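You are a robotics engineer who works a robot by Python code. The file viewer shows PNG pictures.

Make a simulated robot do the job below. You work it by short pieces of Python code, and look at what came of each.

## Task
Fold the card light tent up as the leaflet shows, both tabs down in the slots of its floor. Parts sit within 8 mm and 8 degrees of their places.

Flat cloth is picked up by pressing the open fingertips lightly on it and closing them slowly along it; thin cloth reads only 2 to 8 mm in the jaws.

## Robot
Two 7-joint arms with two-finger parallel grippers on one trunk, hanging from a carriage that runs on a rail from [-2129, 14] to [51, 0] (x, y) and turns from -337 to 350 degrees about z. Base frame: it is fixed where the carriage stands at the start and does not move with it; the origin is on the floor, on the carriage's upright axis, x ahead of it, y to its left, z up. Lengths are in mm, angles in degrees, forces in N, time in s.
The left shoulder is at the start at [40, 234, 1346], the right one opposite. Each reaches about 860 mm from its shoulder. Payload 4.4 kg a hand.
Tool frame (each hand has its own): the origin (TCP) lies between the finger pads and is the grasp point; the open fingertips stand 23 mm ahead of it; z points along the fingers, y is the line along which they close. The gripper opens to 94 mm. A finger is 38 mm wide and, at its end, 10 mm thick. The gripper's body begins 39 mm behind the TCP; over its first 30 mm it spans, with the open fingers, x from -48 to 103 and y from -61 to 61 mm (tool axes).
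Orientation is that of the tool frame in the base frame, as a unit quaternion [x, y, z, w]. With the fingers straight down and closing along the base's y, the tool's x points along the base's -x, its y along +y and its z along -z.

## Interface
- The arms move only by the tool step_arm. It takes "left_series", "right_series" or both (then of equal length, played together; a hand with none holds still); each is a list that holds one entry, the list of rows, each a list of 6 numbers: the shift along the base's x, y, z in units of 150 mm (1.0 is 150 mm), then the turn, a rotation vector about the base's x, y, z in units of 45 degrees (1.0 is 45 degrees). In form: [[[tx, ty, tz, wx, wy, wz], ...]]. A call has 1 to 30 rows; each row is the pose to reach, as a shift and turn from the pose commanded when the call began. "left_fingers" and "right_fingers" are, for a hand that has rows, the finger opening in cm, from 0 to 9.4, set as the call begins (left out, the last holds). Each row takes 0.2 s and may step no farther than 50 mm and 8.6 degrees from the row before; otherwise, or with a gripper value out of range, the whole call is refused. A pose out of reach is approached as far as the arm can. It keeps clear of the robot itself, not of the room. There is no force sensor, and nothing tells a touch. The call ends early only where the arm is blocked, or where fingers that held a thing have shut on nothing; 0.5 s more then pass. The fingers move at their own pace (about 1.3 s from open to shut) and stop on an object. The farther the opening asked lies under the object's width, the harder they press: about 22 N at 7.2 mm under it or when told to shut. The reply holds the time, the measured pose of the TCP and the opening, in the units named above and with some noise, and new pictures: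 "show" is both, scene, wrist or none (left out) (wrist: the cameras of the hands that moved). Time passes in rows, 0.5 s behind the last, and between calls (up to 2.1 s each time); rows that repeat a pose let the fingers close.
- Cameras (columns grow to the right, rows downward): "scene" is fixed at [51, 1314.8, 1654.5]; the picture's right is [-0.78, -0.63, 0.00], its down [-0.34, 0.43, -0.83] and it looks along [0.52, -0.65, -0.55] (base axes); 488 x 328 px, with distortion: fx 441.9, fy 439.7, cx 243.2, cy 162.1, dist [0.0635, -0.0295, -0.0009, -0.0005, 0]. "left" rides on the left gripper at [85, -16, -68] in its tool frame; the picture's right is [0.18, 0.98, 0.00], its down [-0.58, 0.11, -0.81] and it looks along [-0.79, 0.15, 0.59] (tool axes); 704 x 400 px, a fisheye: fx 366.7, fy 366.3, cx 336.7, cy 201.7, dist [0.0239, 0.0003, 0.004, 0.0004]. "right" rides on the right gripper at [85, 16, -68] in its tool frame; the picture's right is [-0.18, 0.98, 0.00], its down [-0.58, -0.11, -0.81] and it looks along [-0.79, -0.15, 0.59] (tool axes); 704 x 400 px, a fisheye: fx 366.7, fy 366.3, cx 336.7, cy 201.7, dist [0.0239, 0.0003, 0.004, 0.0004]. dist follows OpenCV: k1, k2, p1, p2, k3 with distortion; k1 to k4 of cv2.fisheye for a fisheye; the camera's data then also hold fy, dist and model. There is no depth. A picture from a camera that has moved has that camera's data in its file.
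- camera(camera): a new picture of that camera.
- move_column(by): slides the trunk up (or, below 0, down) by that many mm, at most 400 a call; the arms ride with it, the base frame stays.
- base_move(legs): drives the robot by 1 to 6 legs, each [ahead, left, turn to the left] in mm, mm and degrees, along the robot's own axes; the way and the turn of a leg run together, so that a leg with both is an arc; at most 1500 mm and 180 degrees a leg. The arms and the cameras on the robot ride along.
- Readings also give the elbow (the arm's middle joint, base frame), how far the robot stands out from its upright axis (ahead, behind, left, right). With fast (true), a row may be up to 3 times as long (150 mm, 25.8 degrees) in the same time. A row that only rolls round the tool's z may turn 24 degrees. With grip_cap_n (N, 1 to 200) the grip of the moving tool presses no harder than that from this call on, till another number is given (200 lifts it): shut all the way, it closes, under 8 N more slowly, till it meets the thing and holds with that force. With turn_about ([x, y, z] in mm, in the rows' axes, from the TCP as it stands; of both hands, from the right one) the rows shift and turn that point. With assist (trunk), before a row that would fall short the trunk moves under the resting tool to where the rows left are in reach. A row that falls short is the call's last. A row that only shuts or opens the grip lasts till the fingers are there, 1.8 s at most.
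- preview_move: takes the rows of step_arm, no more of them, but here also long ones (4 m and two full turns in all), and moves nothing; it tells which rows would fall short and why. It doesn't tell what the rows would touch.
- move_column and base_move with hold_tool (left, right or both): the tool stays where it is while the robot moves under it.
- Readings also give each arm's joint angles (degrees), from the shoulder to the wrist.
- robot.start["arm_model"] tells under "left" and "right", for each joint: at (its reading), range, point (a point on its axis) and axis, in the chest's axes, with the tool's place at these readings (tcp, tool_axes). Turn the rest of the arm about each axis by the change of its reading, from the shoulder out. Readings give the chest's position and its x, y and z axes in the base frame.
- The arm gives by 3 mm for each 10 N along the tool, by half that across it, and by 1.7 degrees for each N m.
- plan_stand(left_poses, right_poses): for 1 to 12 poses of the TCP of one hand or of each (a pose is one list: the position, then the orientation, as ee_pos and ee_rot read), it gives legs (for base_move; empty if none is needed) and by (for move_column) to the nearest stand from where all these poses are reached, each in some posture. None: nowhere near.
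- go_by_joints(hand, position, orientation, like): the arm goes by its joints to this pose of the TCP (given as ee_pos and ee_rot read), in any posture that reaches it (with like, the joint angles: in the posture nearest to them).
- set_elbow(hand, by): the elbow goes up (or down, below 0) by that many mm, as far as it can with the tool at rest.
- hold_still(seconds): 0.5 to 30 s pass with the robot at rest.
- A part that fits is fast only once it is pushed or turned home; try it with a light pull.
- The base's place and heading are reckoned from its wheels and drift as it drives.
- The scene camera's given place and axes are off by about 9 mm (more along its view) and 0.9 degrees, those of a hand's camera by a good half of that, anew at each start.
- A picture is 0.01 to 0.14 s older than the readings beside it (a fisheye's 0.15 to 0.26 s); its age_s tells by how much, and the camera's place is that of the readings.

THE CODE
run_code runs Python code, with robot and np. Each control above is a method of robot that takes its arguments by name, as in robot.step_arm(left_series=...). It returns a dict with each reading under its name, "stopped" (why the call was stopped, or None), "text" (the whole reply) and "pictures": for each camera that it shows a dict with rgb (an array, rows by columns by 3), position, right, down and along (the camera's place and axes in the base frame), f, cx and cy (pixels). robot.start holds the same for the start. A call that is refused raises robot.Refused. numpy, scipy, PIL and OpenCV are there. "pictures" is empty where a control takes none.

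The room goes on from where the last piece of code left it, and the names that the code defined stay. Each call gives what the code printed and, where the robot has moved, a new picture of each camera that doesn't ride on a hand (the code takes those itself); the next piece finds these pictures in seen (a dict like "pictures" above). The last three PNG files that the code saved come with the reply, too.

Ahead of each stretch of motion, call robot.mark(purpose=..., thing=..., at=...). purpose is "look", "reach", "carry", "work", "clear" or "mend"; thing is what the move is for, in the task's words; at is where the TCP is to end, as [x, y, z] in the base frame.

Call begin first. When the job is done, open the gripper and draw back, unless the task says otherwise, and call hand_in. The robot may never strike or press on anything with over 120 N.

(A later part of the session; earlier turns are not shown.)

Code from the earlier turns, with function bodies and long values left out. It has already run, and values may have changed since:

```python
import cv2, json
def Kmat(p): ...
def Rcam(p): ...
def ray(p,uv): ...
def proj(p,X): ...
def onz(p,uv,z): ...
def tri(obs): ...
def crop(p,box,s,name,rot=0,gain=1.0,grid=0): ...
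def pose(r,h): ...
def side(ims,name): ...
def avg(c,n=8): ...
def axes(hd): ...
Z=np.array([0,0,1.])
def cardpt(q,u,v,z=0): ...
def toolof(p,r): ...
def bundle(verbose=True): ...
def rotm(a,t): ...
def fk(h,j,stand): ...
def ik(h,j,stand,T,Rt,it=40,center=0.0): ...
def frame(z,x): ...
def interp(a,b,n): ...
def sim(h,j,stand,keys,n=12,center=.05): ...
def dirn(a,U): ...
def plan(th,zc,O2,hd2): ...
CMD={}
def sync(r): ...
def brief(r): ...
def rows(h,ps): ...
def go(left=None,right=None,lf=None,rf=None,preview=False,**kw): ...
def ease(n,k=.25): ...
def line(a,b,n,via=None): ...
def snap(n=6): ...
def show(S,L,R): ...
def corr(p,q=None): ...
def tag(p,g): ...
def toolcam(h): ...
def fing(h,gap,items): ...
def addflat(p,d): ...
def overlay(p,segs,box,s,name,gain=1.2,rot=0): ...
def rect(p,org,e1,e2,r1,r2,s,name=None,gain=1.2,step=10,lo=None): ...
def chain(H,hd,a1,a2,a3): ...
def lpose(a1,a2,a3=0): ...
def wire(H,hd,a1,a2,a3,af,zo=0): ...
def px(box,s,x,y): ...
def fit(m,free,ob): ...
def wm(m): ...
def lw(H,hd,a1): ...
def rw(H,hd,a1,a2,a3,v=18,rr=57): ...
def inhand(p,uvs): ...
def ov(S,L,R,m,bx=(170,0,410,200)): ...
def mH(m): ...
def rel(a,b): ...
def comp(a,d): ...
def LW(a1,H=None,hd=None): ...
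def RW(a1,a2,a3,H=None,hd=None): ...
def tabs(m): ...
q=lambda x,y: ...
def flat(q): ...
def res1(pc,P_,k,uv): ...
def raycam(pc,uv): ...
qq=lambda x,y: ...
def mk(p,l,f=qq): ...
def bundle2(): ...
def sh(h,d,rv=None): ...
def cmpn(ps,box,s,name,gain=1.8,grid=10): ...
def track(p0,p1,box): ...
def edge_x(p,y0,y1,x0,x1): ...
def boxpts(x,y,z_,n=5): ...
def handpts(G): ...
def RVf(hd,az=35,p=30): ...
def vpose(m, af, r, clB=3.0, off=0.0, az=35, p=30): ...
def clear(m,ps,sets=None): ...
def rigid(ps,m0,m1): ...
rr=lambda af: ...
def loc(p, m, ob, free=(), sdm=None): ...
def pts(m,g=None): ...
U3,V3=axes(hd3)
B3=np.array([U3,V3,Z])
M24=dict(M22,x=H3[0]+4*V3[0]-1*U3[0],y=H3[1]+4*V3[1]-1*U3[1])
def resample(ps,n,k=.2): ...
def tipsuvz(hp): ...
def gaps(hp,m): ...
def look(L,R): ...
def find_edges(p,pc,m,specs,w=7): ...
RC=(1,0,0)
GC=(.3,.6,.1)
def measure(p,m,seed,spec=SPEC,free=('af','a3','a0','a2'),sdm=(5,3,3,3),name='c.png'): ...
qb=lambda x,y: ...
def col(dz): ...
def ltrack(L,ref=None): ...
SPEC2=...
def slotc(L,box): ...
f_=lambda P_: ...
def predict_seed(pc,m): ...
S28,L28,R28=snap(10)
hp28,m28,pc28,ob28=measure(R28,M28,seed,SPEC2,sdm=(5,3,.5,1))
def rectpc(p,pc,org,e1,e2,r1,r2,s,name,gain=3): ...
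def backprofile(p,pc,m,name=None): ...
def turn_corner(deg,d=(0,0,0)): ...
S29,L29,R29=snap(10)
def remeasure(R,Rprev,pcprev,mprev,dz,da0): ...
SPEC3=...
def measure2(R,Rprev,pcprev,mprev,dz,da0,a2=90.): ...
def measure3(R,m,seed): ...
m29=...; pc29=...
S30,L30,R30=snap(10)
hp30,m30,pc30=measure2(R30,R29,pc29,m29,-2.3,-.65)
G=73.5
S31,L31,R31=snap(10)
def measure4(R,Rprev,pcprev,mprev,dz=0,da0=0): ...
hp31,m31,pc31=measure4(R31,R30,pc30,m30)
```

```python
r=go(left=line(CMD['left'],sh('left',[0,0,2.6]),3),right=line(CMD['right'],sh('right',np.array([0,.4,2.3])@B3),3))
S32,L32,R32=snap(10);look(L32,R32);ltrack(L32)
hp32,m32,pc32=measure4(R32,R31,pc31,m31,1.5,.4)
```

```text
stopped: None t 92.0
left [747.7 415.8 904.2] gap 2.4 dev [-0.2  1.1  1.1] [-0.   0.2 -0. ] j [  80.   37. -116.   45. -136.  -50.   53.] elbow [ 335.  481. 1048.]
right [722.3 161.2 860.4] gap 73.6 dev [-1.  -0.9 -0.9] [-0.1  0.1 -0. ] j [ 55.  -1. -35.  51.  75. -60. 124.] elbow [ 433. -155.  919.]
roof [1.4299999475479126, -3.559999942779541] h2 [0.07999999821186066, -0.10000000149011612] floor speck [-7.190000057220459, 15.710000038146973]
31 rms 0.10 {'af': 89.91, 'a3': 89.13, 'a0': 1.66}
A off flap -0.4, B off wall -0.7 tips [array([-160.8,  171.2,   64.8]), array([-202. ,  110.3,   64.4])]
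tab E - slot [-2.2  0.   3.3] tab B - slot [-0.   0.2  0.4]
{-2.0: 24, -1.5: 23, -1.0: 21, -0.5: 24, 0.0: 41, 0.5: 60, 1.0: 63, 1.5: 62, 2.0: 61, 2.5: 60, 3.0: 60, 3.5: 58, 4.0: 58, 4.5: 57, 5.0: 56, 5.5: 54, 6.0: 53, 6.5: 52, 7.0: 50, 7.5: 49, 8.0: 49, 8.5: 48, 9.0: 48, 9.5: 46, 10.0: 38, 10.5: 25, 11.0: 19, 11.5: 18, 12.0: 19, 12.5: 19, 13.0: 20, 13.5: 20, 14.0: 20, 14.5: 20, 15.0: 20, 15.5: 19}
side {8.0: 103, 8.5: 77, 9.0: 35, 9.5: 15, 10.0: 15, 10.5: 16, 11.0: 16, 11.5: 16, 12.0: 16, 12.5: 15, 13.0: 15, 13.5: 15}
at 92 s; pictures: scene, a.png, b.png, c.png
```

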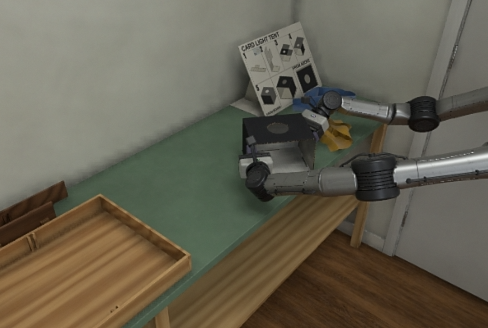

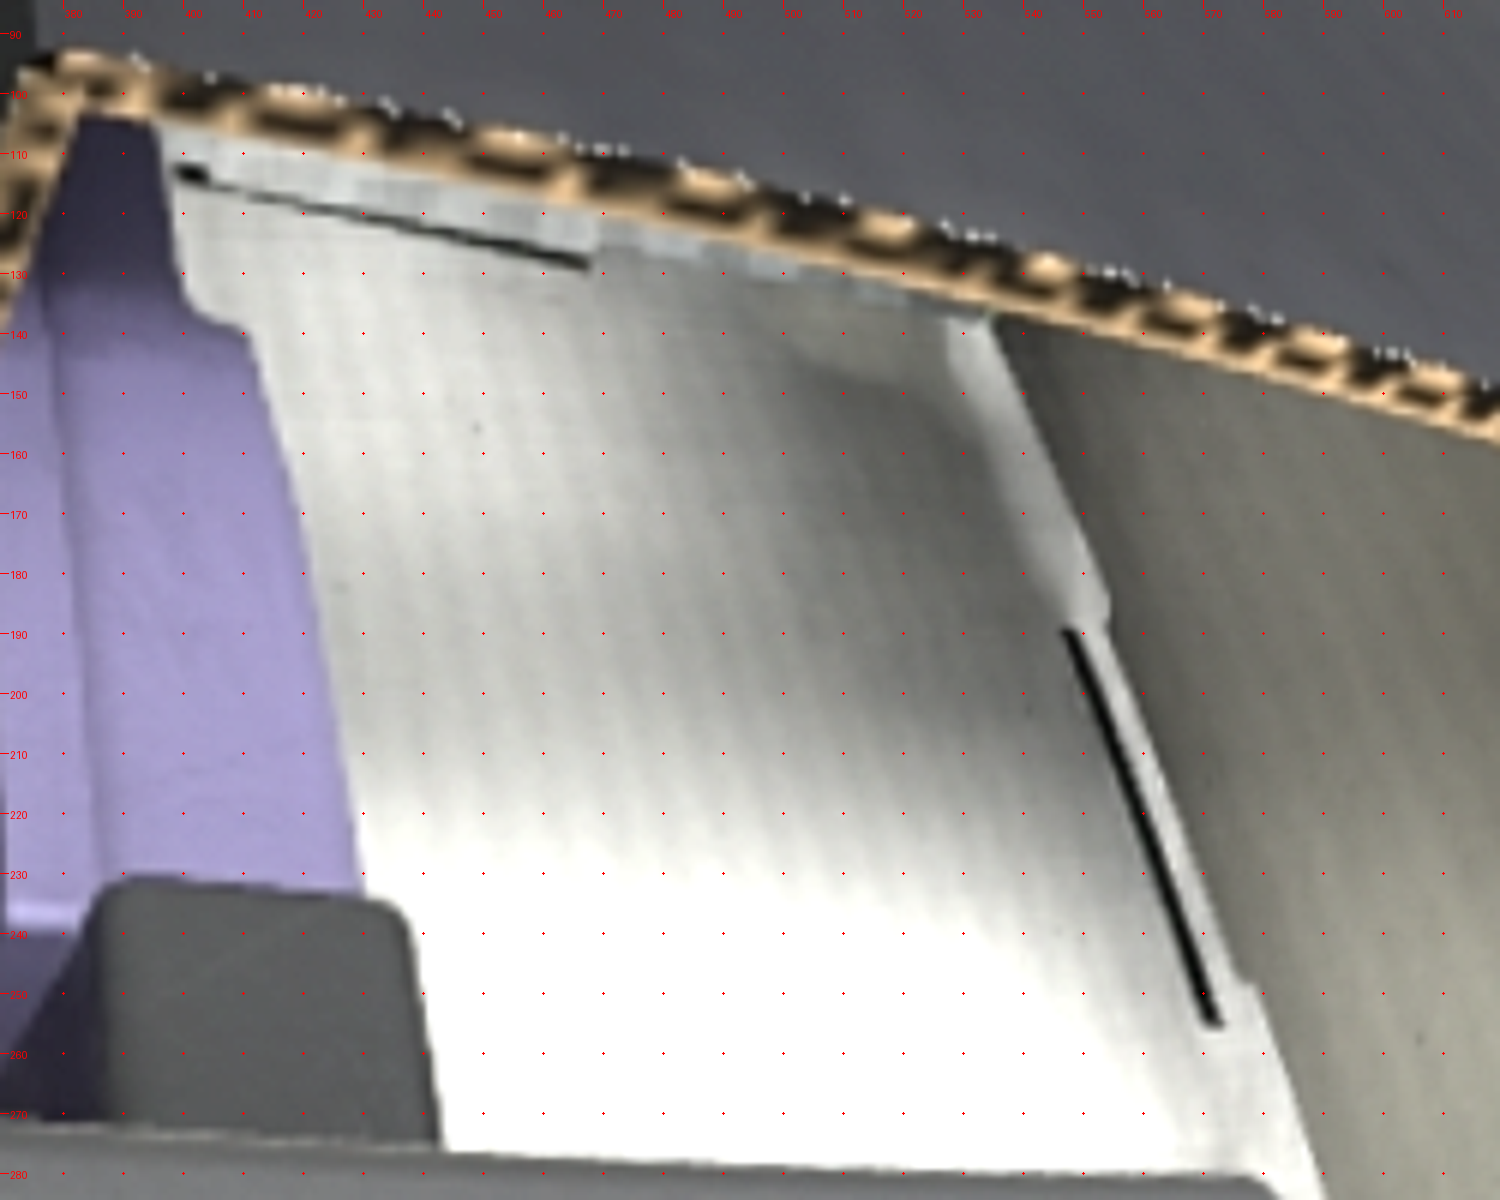

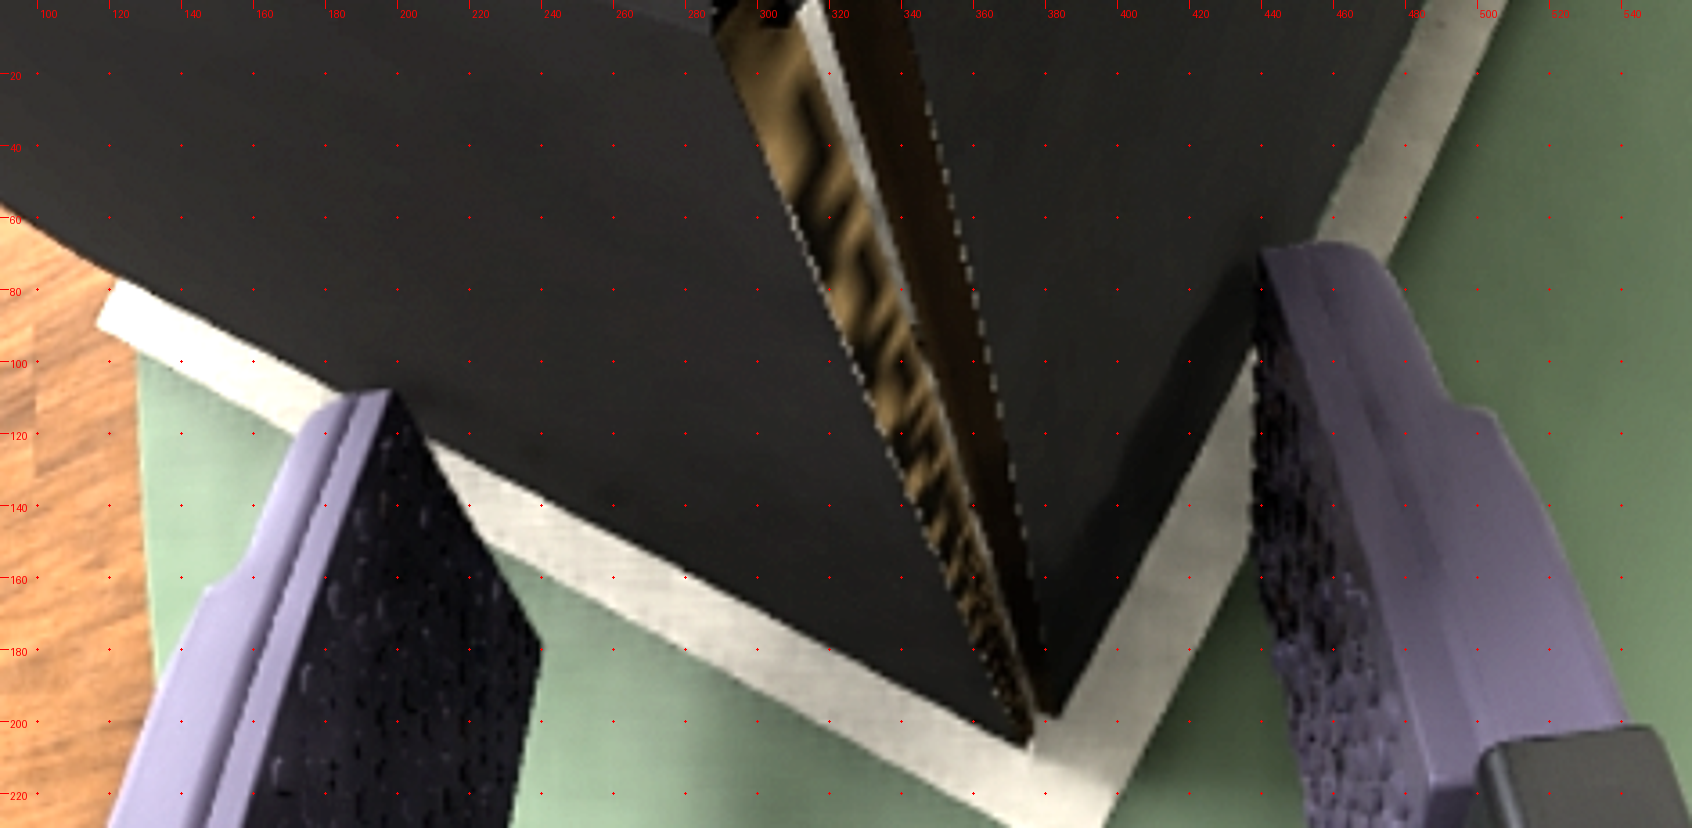

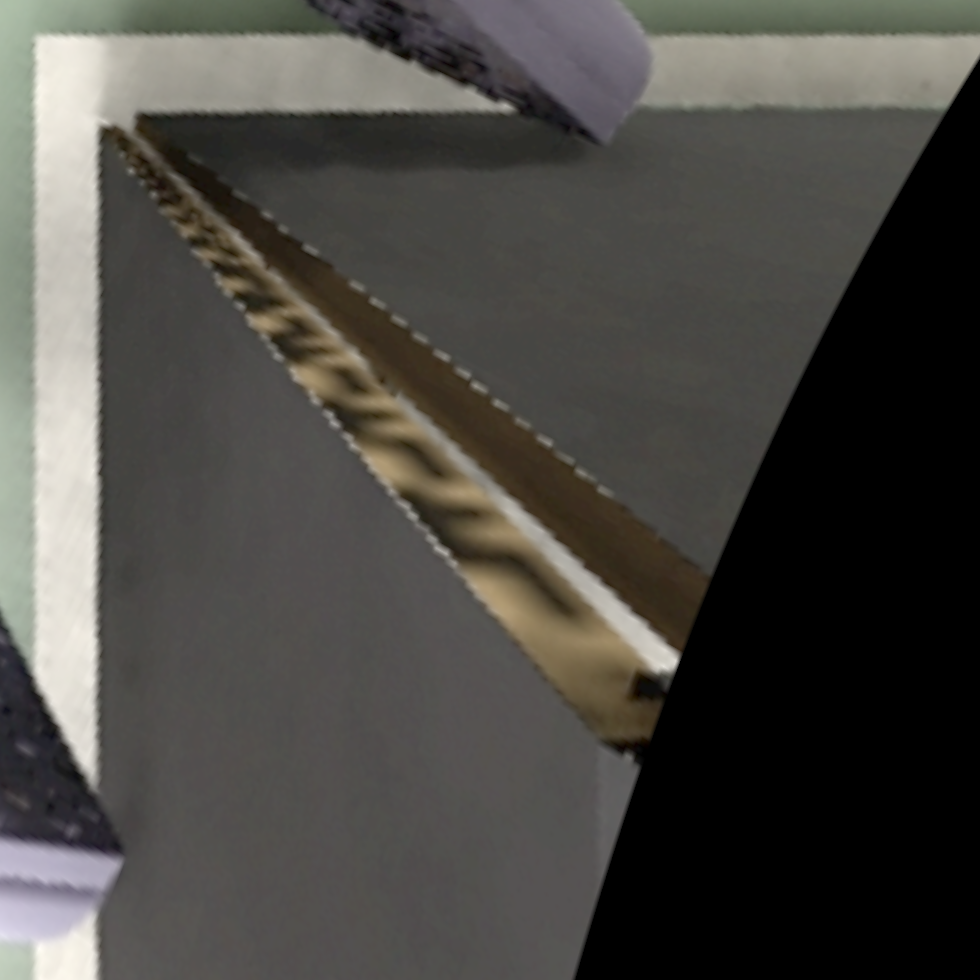

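```python
print(CMD, G)
S,L,R = snap(3)
show(S,L,R)
look(L,R)
```

```text
{'left': (array([747.9, 414.7, 903.1]), array([[ 0. , -0.7,  0.8],
       [ 0. , -0.8, -0.7],
       [ 1. ,  0. ,  0. ]])), 'right': (array([723.3, 162.1, 861.3]), array([[ 0.1,  1. ,  0.1],
       [ 0.5, -0.1,  0.9],
       [ 0.9, -0. , -0.5]]))} 73.5
at 92 s; pictures: c.png, a.png, b.png
```

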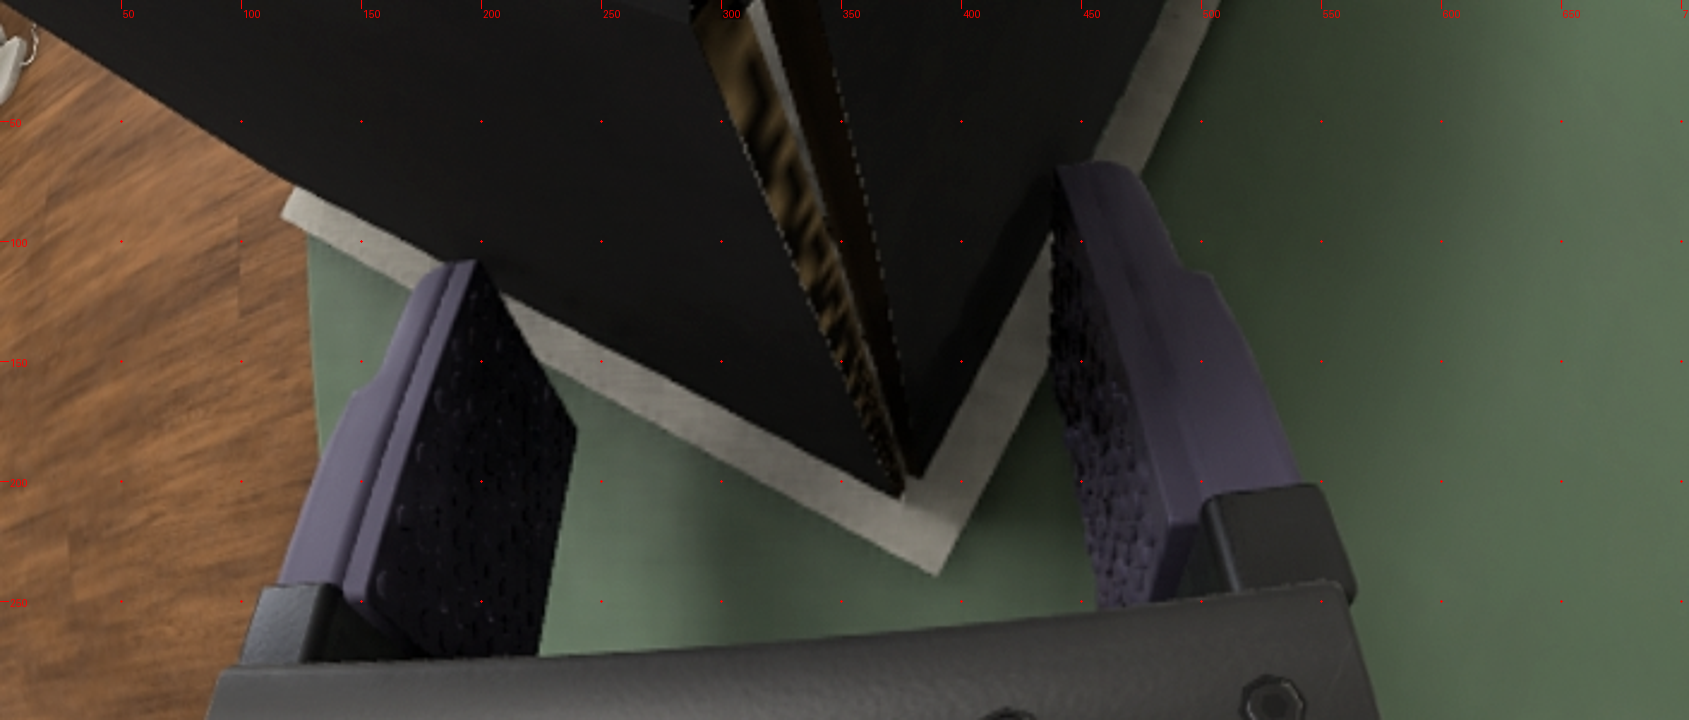

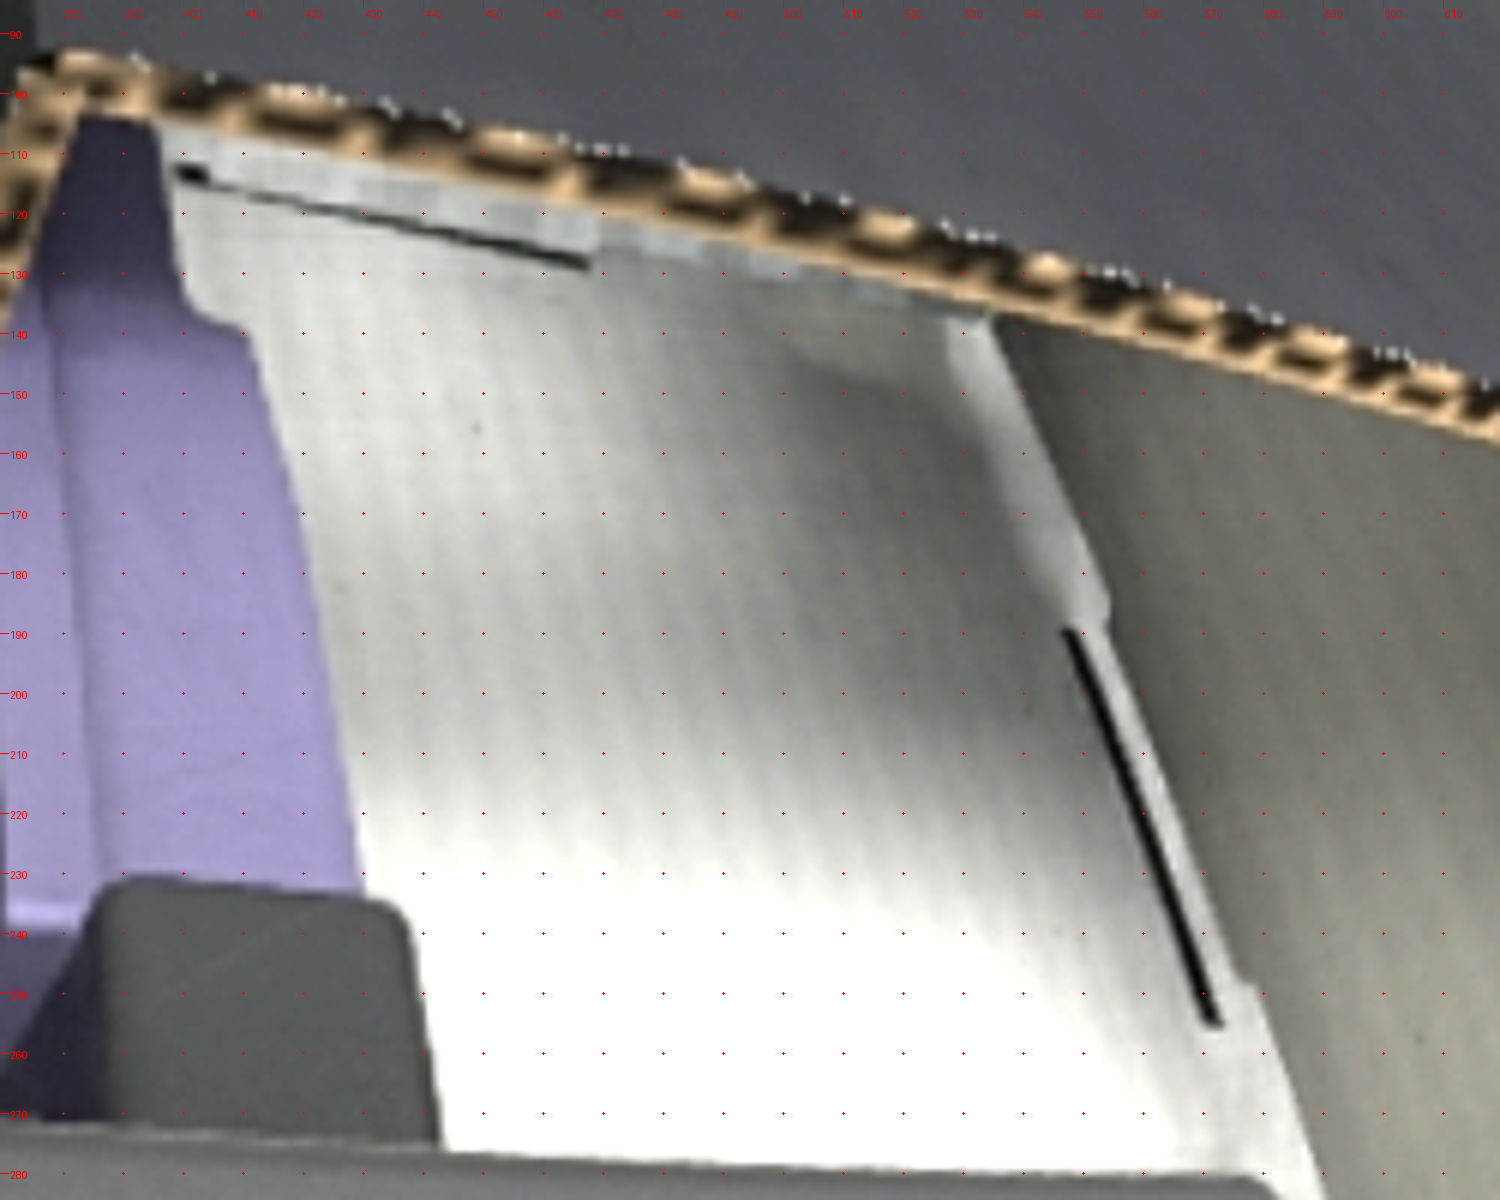

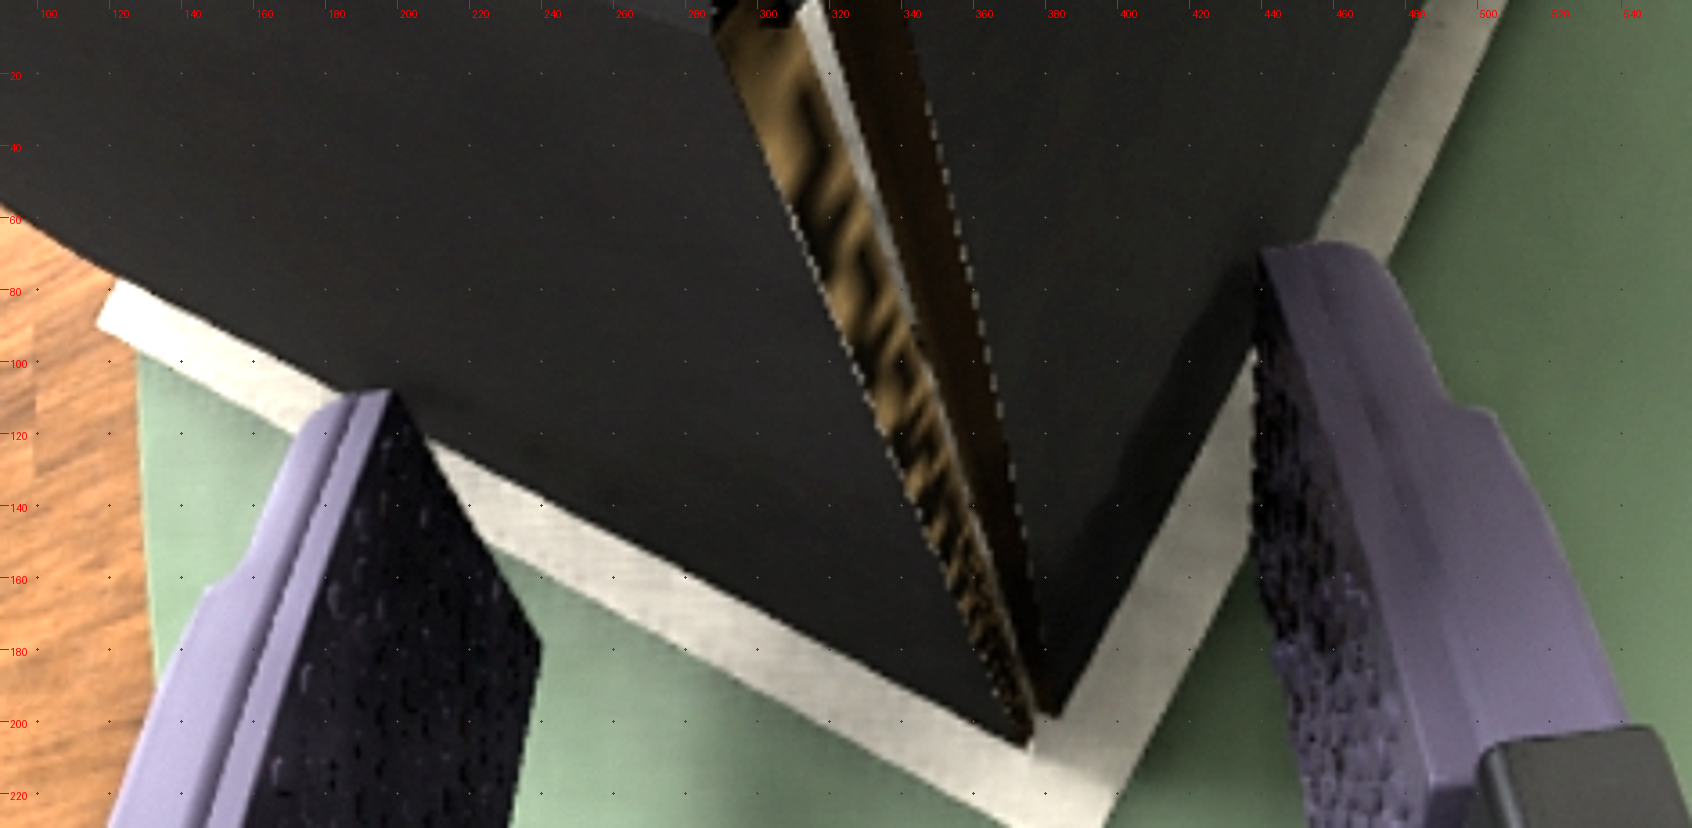

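```python
print(m32); print(M24)
ltrack(L)
hp,m,pc=measure4(R,R32,pc32,m32)
crop(S,(100,0,488,300),3.5,'a.png',gain=1.3)
```

```text
{'x': np.float64(741.3627792919006), 'y': np.float64(417.6210543038152), 'z': 807.9000000000001, 'hd': -41, 'a1': 90, 'a2': 90.0, 'a3': np.float64(89.12749319076174), 'af': np.float64(89.90765126449199), 'tl': 0, 'a0': np.float64(1.6564663596743396)}
{'x': np.float64(741.3627792919006), 'y': np.float64(417.6210543038152), 'z': 801.7, 'hd': -41, 'a1': 90, 'a2': 90, 'a3': 90, 'af': 72, 'tl': 0, 'a0': 0}
roof [1.4299999475479126, -3.559999942779541] h2 [0.09000000357627869, -0.11999999731779099] floor speck [-7.239999771118164, 15.510000228881836]
31 rms 0.10 {'af': 89.91, 'a3': 89.12, 'a0': 1.64}
A off flap -0.4, B off wall -0.7 tips [array([-160.8,  171.2,   64.8]), array([-202. ,  110.3,   64.5])]
tab E - slot [-2.2 -0.   3.3] tab B - slot [-0.   0.2  0.4]
{-2.0: 23, -1.5: 22, -1.0: 20, -0.5: 22, 0.0: 39, 0.5: 57, 1.0: 60, 1.5: 59, 2.0: 58, 2.5: 58, 3.0: 57, 3.5: 56, 4.0: 55, 4.5: 54, 5.0: 53, 5.5: 52, 6.0: 50, 6.5: 49, 7.0: 48, 7.5: 47, 8.0: 46, 8.5: 46, 9.0: 46, 9.5: 44, 10.0: 36, 10.5: 24, 11.0: 18, 11.5: 17, 12.0: 18, 12.5: 18, 13.0: 18, 13.5: 18, 14.0: 18, 14.5: 18, 15.0: 18, 15.5: 18}
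side {8.0: 99, 8.5: 73, 9.0: 33, 9.5: 14, 10.0: 14, 10.5: 15, 11.0: 15, 11.5: 15, 12.0: 14, 12.5: 14, 13.0: 14, 13.5: 14}
at 92 s; pictures: c.png, a.png
```

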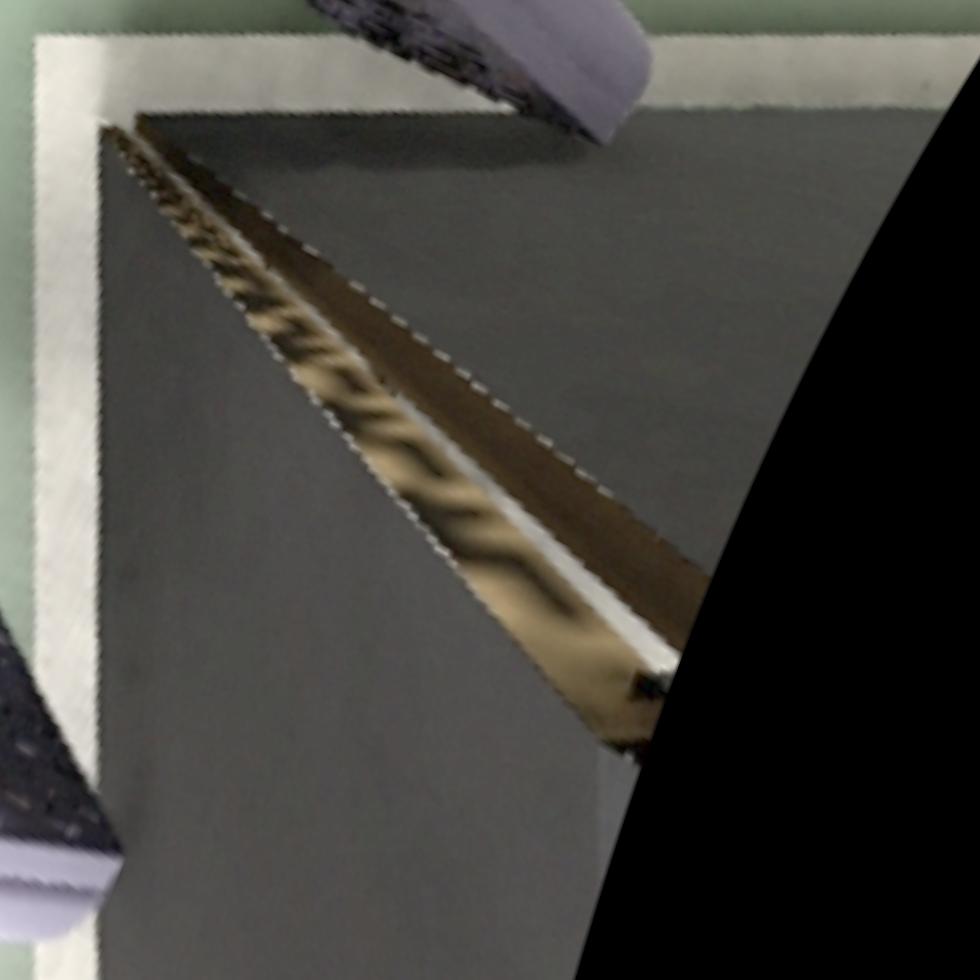

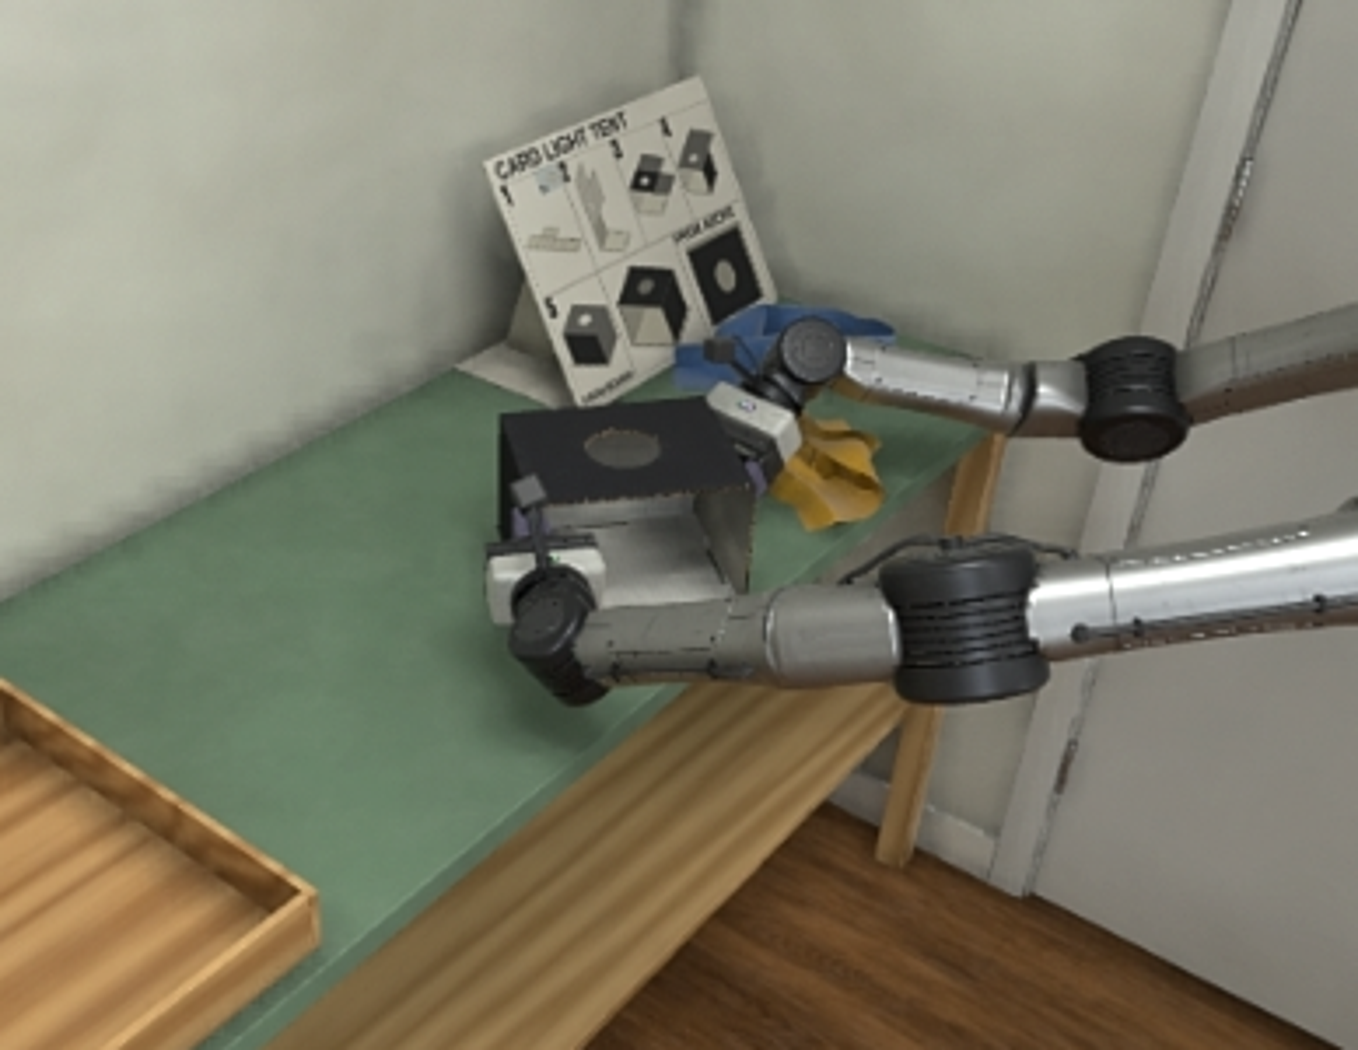

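```python
tg=sh('right',np.array([1.1,0,-2.8])@B3)
robot.mark(purpose='work',thing='light tent: lower both tabs into the slots',at=tg[0].tolist())
go(right=line(CMD['right'],tg,3))
S33,L33,R33=snap(4)
ltrack(L33)
hp33,m33,pc33=measure4(R33,R32,pc32,m32)
look(L33,R33)
```

```text
stopped: None t 92.8
left [747.5 415.7 904.7] gap 2.4 dev [-0.4  1.   1.6] [ 0.1  0.2 -0.1] j [  80.   37. -116.   46. -136.  -50.   53.] elbow [ 329.  479. 1047.]
right [723.8 161.5 858.6] gap 73.6 dev [-0.2 -1.4  0.1] [-0.2  0.  -0.2] j [ 55.  -1. -35.  50.  75. -60. 123.] elbow [ 435. -159.  920.]
roof [1.1100000143051147, -3.0299999713897705] h2 [0.07999999821186066, -0.09000000357627869] floor speck [-8.09000015258789, 10.960000038146973]
31 rms 0.11 {'af': 89.88, 'a3': 89.35, 'a0': 1.67}
A off flap -0.3, B off wall -0.7 tips [array([-160.6,  171.4,   64.2]), array([-201.7,  110.5,   64. ])]
tab E - slot [-1.6 -0.   3.4] tab B - slot [-0.   0.3  0.4]
{-2.0: 24, -1.5: 23, -1.0: 21, -0.5: 24, 0.0: 41, 0.5: 60, 1.0: 64, 1.5: 63, 2.0: 62, 2.5: 61, 3.0: 60, 3.5: 59, 4.0: 58, 4.5: 57, 5.0: 56, 5.5: 55, 6.0: 53, 6.5: 52, 7.0: 50, 7.5: 49, 8.0: 48, 8.5: 48, 9.0: 48, 9.5: 46, 10.0: 39, 10.5: 26, 11.0: 19, 11.5: 19, 12.0: 20, 12.5: 20, 13.0: 20, 13.5: 20, 14.0: 20, 14.5: 20, 15.0: 20, 15.5: 20}
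side {8.0: 104, 8.5: 103, 9.0: 80, 9.5: 37, 10.0: 16, 10.5: 15, 11.0: 16, 11.5: 16, 12.0: 16, 12.5: 16, 13.0: 16, 13.5: 16}
at 93 s; pictures: scene, c.png, a.png, b.png
```

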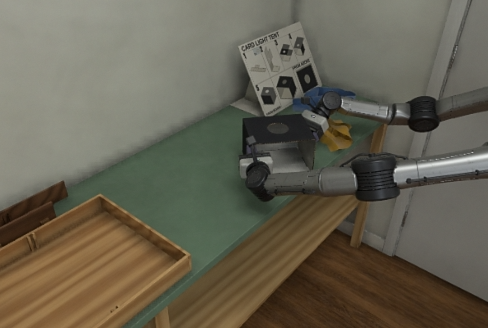

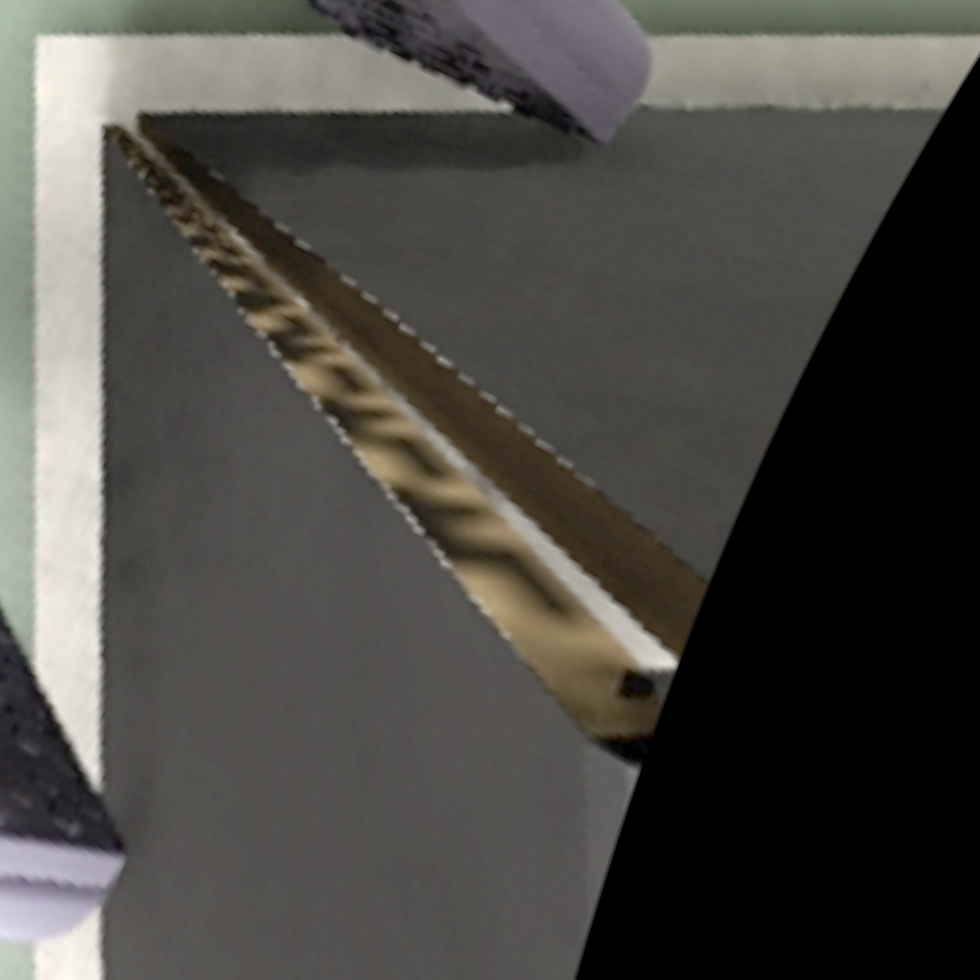

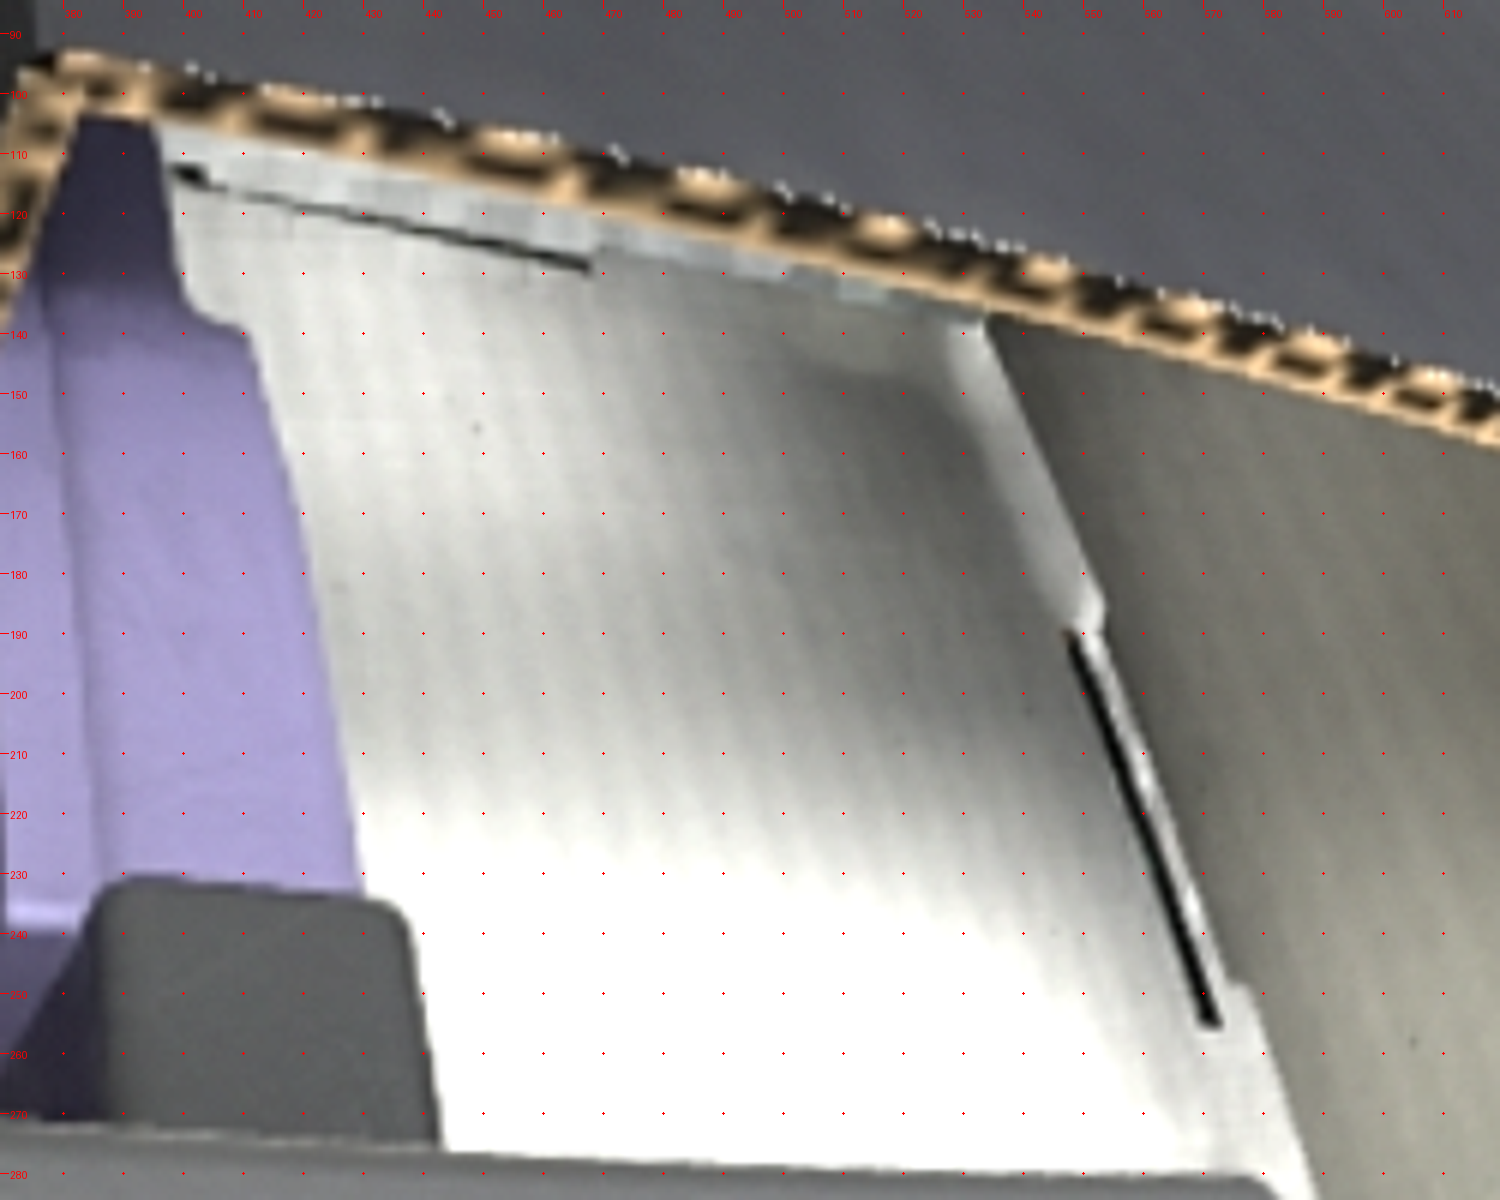

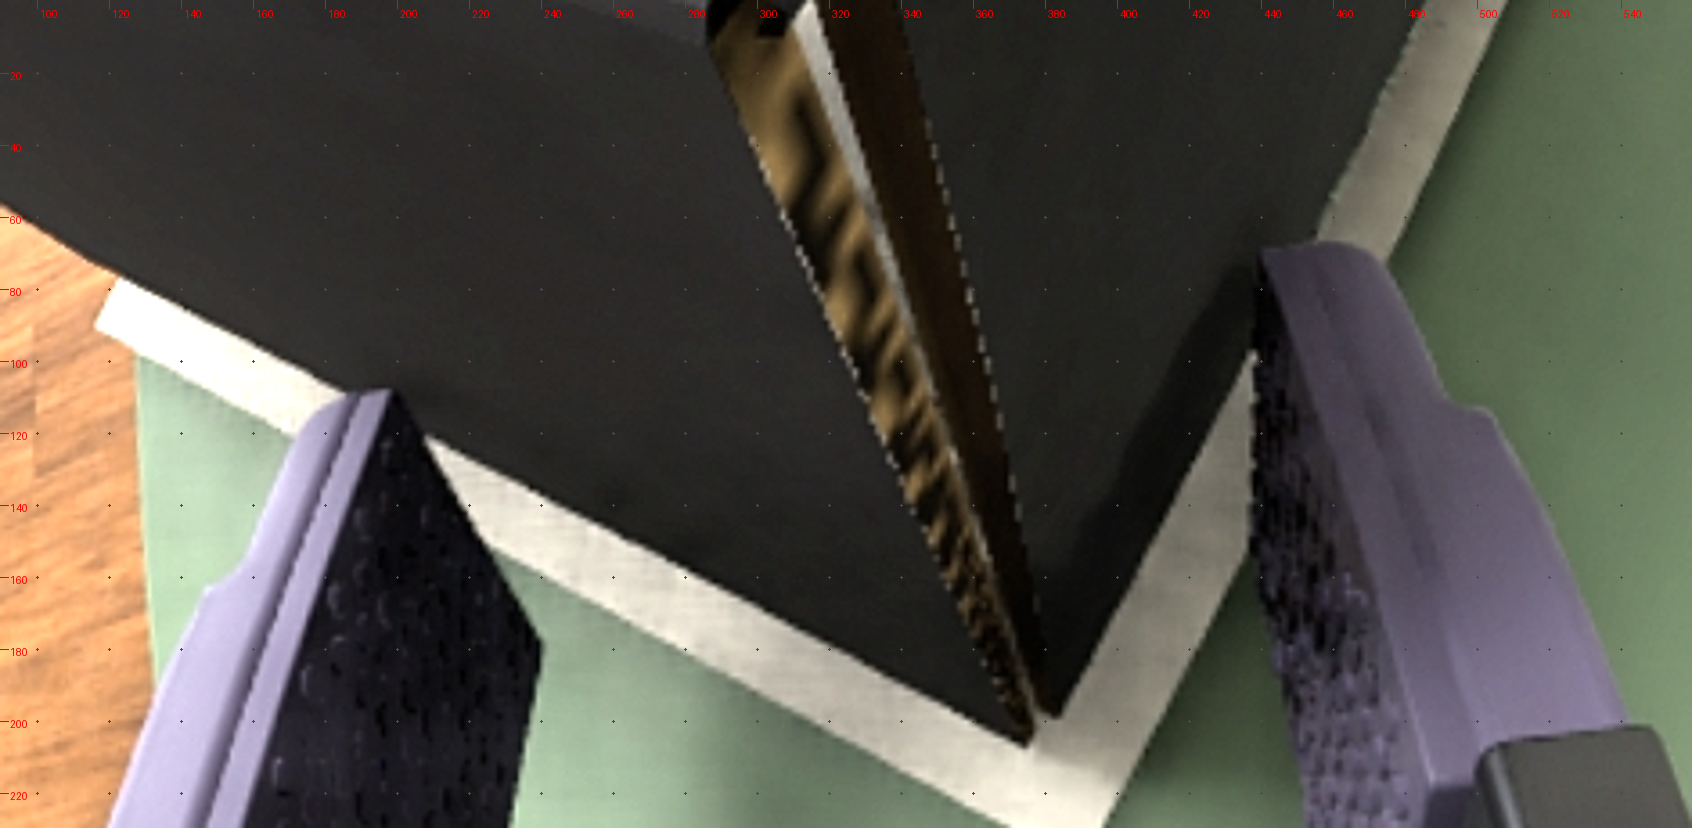

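```python
tg=sh('right',np.array([1.2,0,-2.6])@B3)
robot.mark(purpose='work',thing='light tent: lower both tabs into the slots',at=tg[0].tolist())
go(right=line(CMD['right'],tg,3))
S34,L34,R34=snap(4)
ltrack(L34)
hp34,m34,pc34=measure4(R34,R33,pc33,m33)
look(L34,R34)
```

```text
stopped: None t 93.7
left [747.5 416.  904.6] gap 2.4 dev [-0.4  1.3  1.5] [ 0.2  0.3 -0.2] j [  80.   37. -116.   46. -136.  -49.   53.] elbow [ 334.  482. 1047.]
right [724.4 162.8 857. ] gap 73.5 dev [-0.4 -1.   1.1] [-0.3  0.1 -0.1] j [ 55.  -2. -35.  49.  75. -60. 122.] elbow [ 436. -154.  919.]
roof [-1.4500000476837158, -0.15000000596046448] h2 [0.27000001072883606, -0.05000000074505806] floor speck [-9.960000038146973, 5.920000076293945]
31 rms 0.11 {'af': 89.51, 'a3': 90.44, 'a0': 1.69}
A off flap -0.3, B off wall -0.6 tips [array([-159.1,  171.9,   60.8]), array([-200.3,  111. ,   60.6])]
tab E - slot [1.  0.  3.4] tab B - slot [-0.   1.2  0.5]
{-2.0: 25, -1.5: 23, -1.0: 22, -0.5: 23, 0.0: 42, 0.5: 60, 1.0: 65, 1.5: 63, 2.0: 62, 2.5: 61, 3.0: 60, 3.5: 59, 4.0: 58, 4.5: 56, 5.0: 55, 5.5: 53, 6.0: 52, 6.5: 50, 7.0: 49, 7.5: 48, 8.0: 47, 8.5: 47, 9.0: 47, 9.5: 40, 10.0: 24, 10.5: 18, 11.0: 18, 11.5: 19, 12.0: 19, 12.5: 19, 13.0: 19, 13.5: 19, 14.0: 19, 14.5: 19, 15.0: 19, 15.5: 19}
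side {8.0: 95, 8.5: 94, 9.0: 92, 9.5: 77, 10.0: 52, 10.5: 41, 11.0: 40, 11.5: 36, 12.0: 24, 12.5: 17, 13.0: 16, 13.5: 17}
at 94 s; pictures: scene, c.png, a.png, b.png
```

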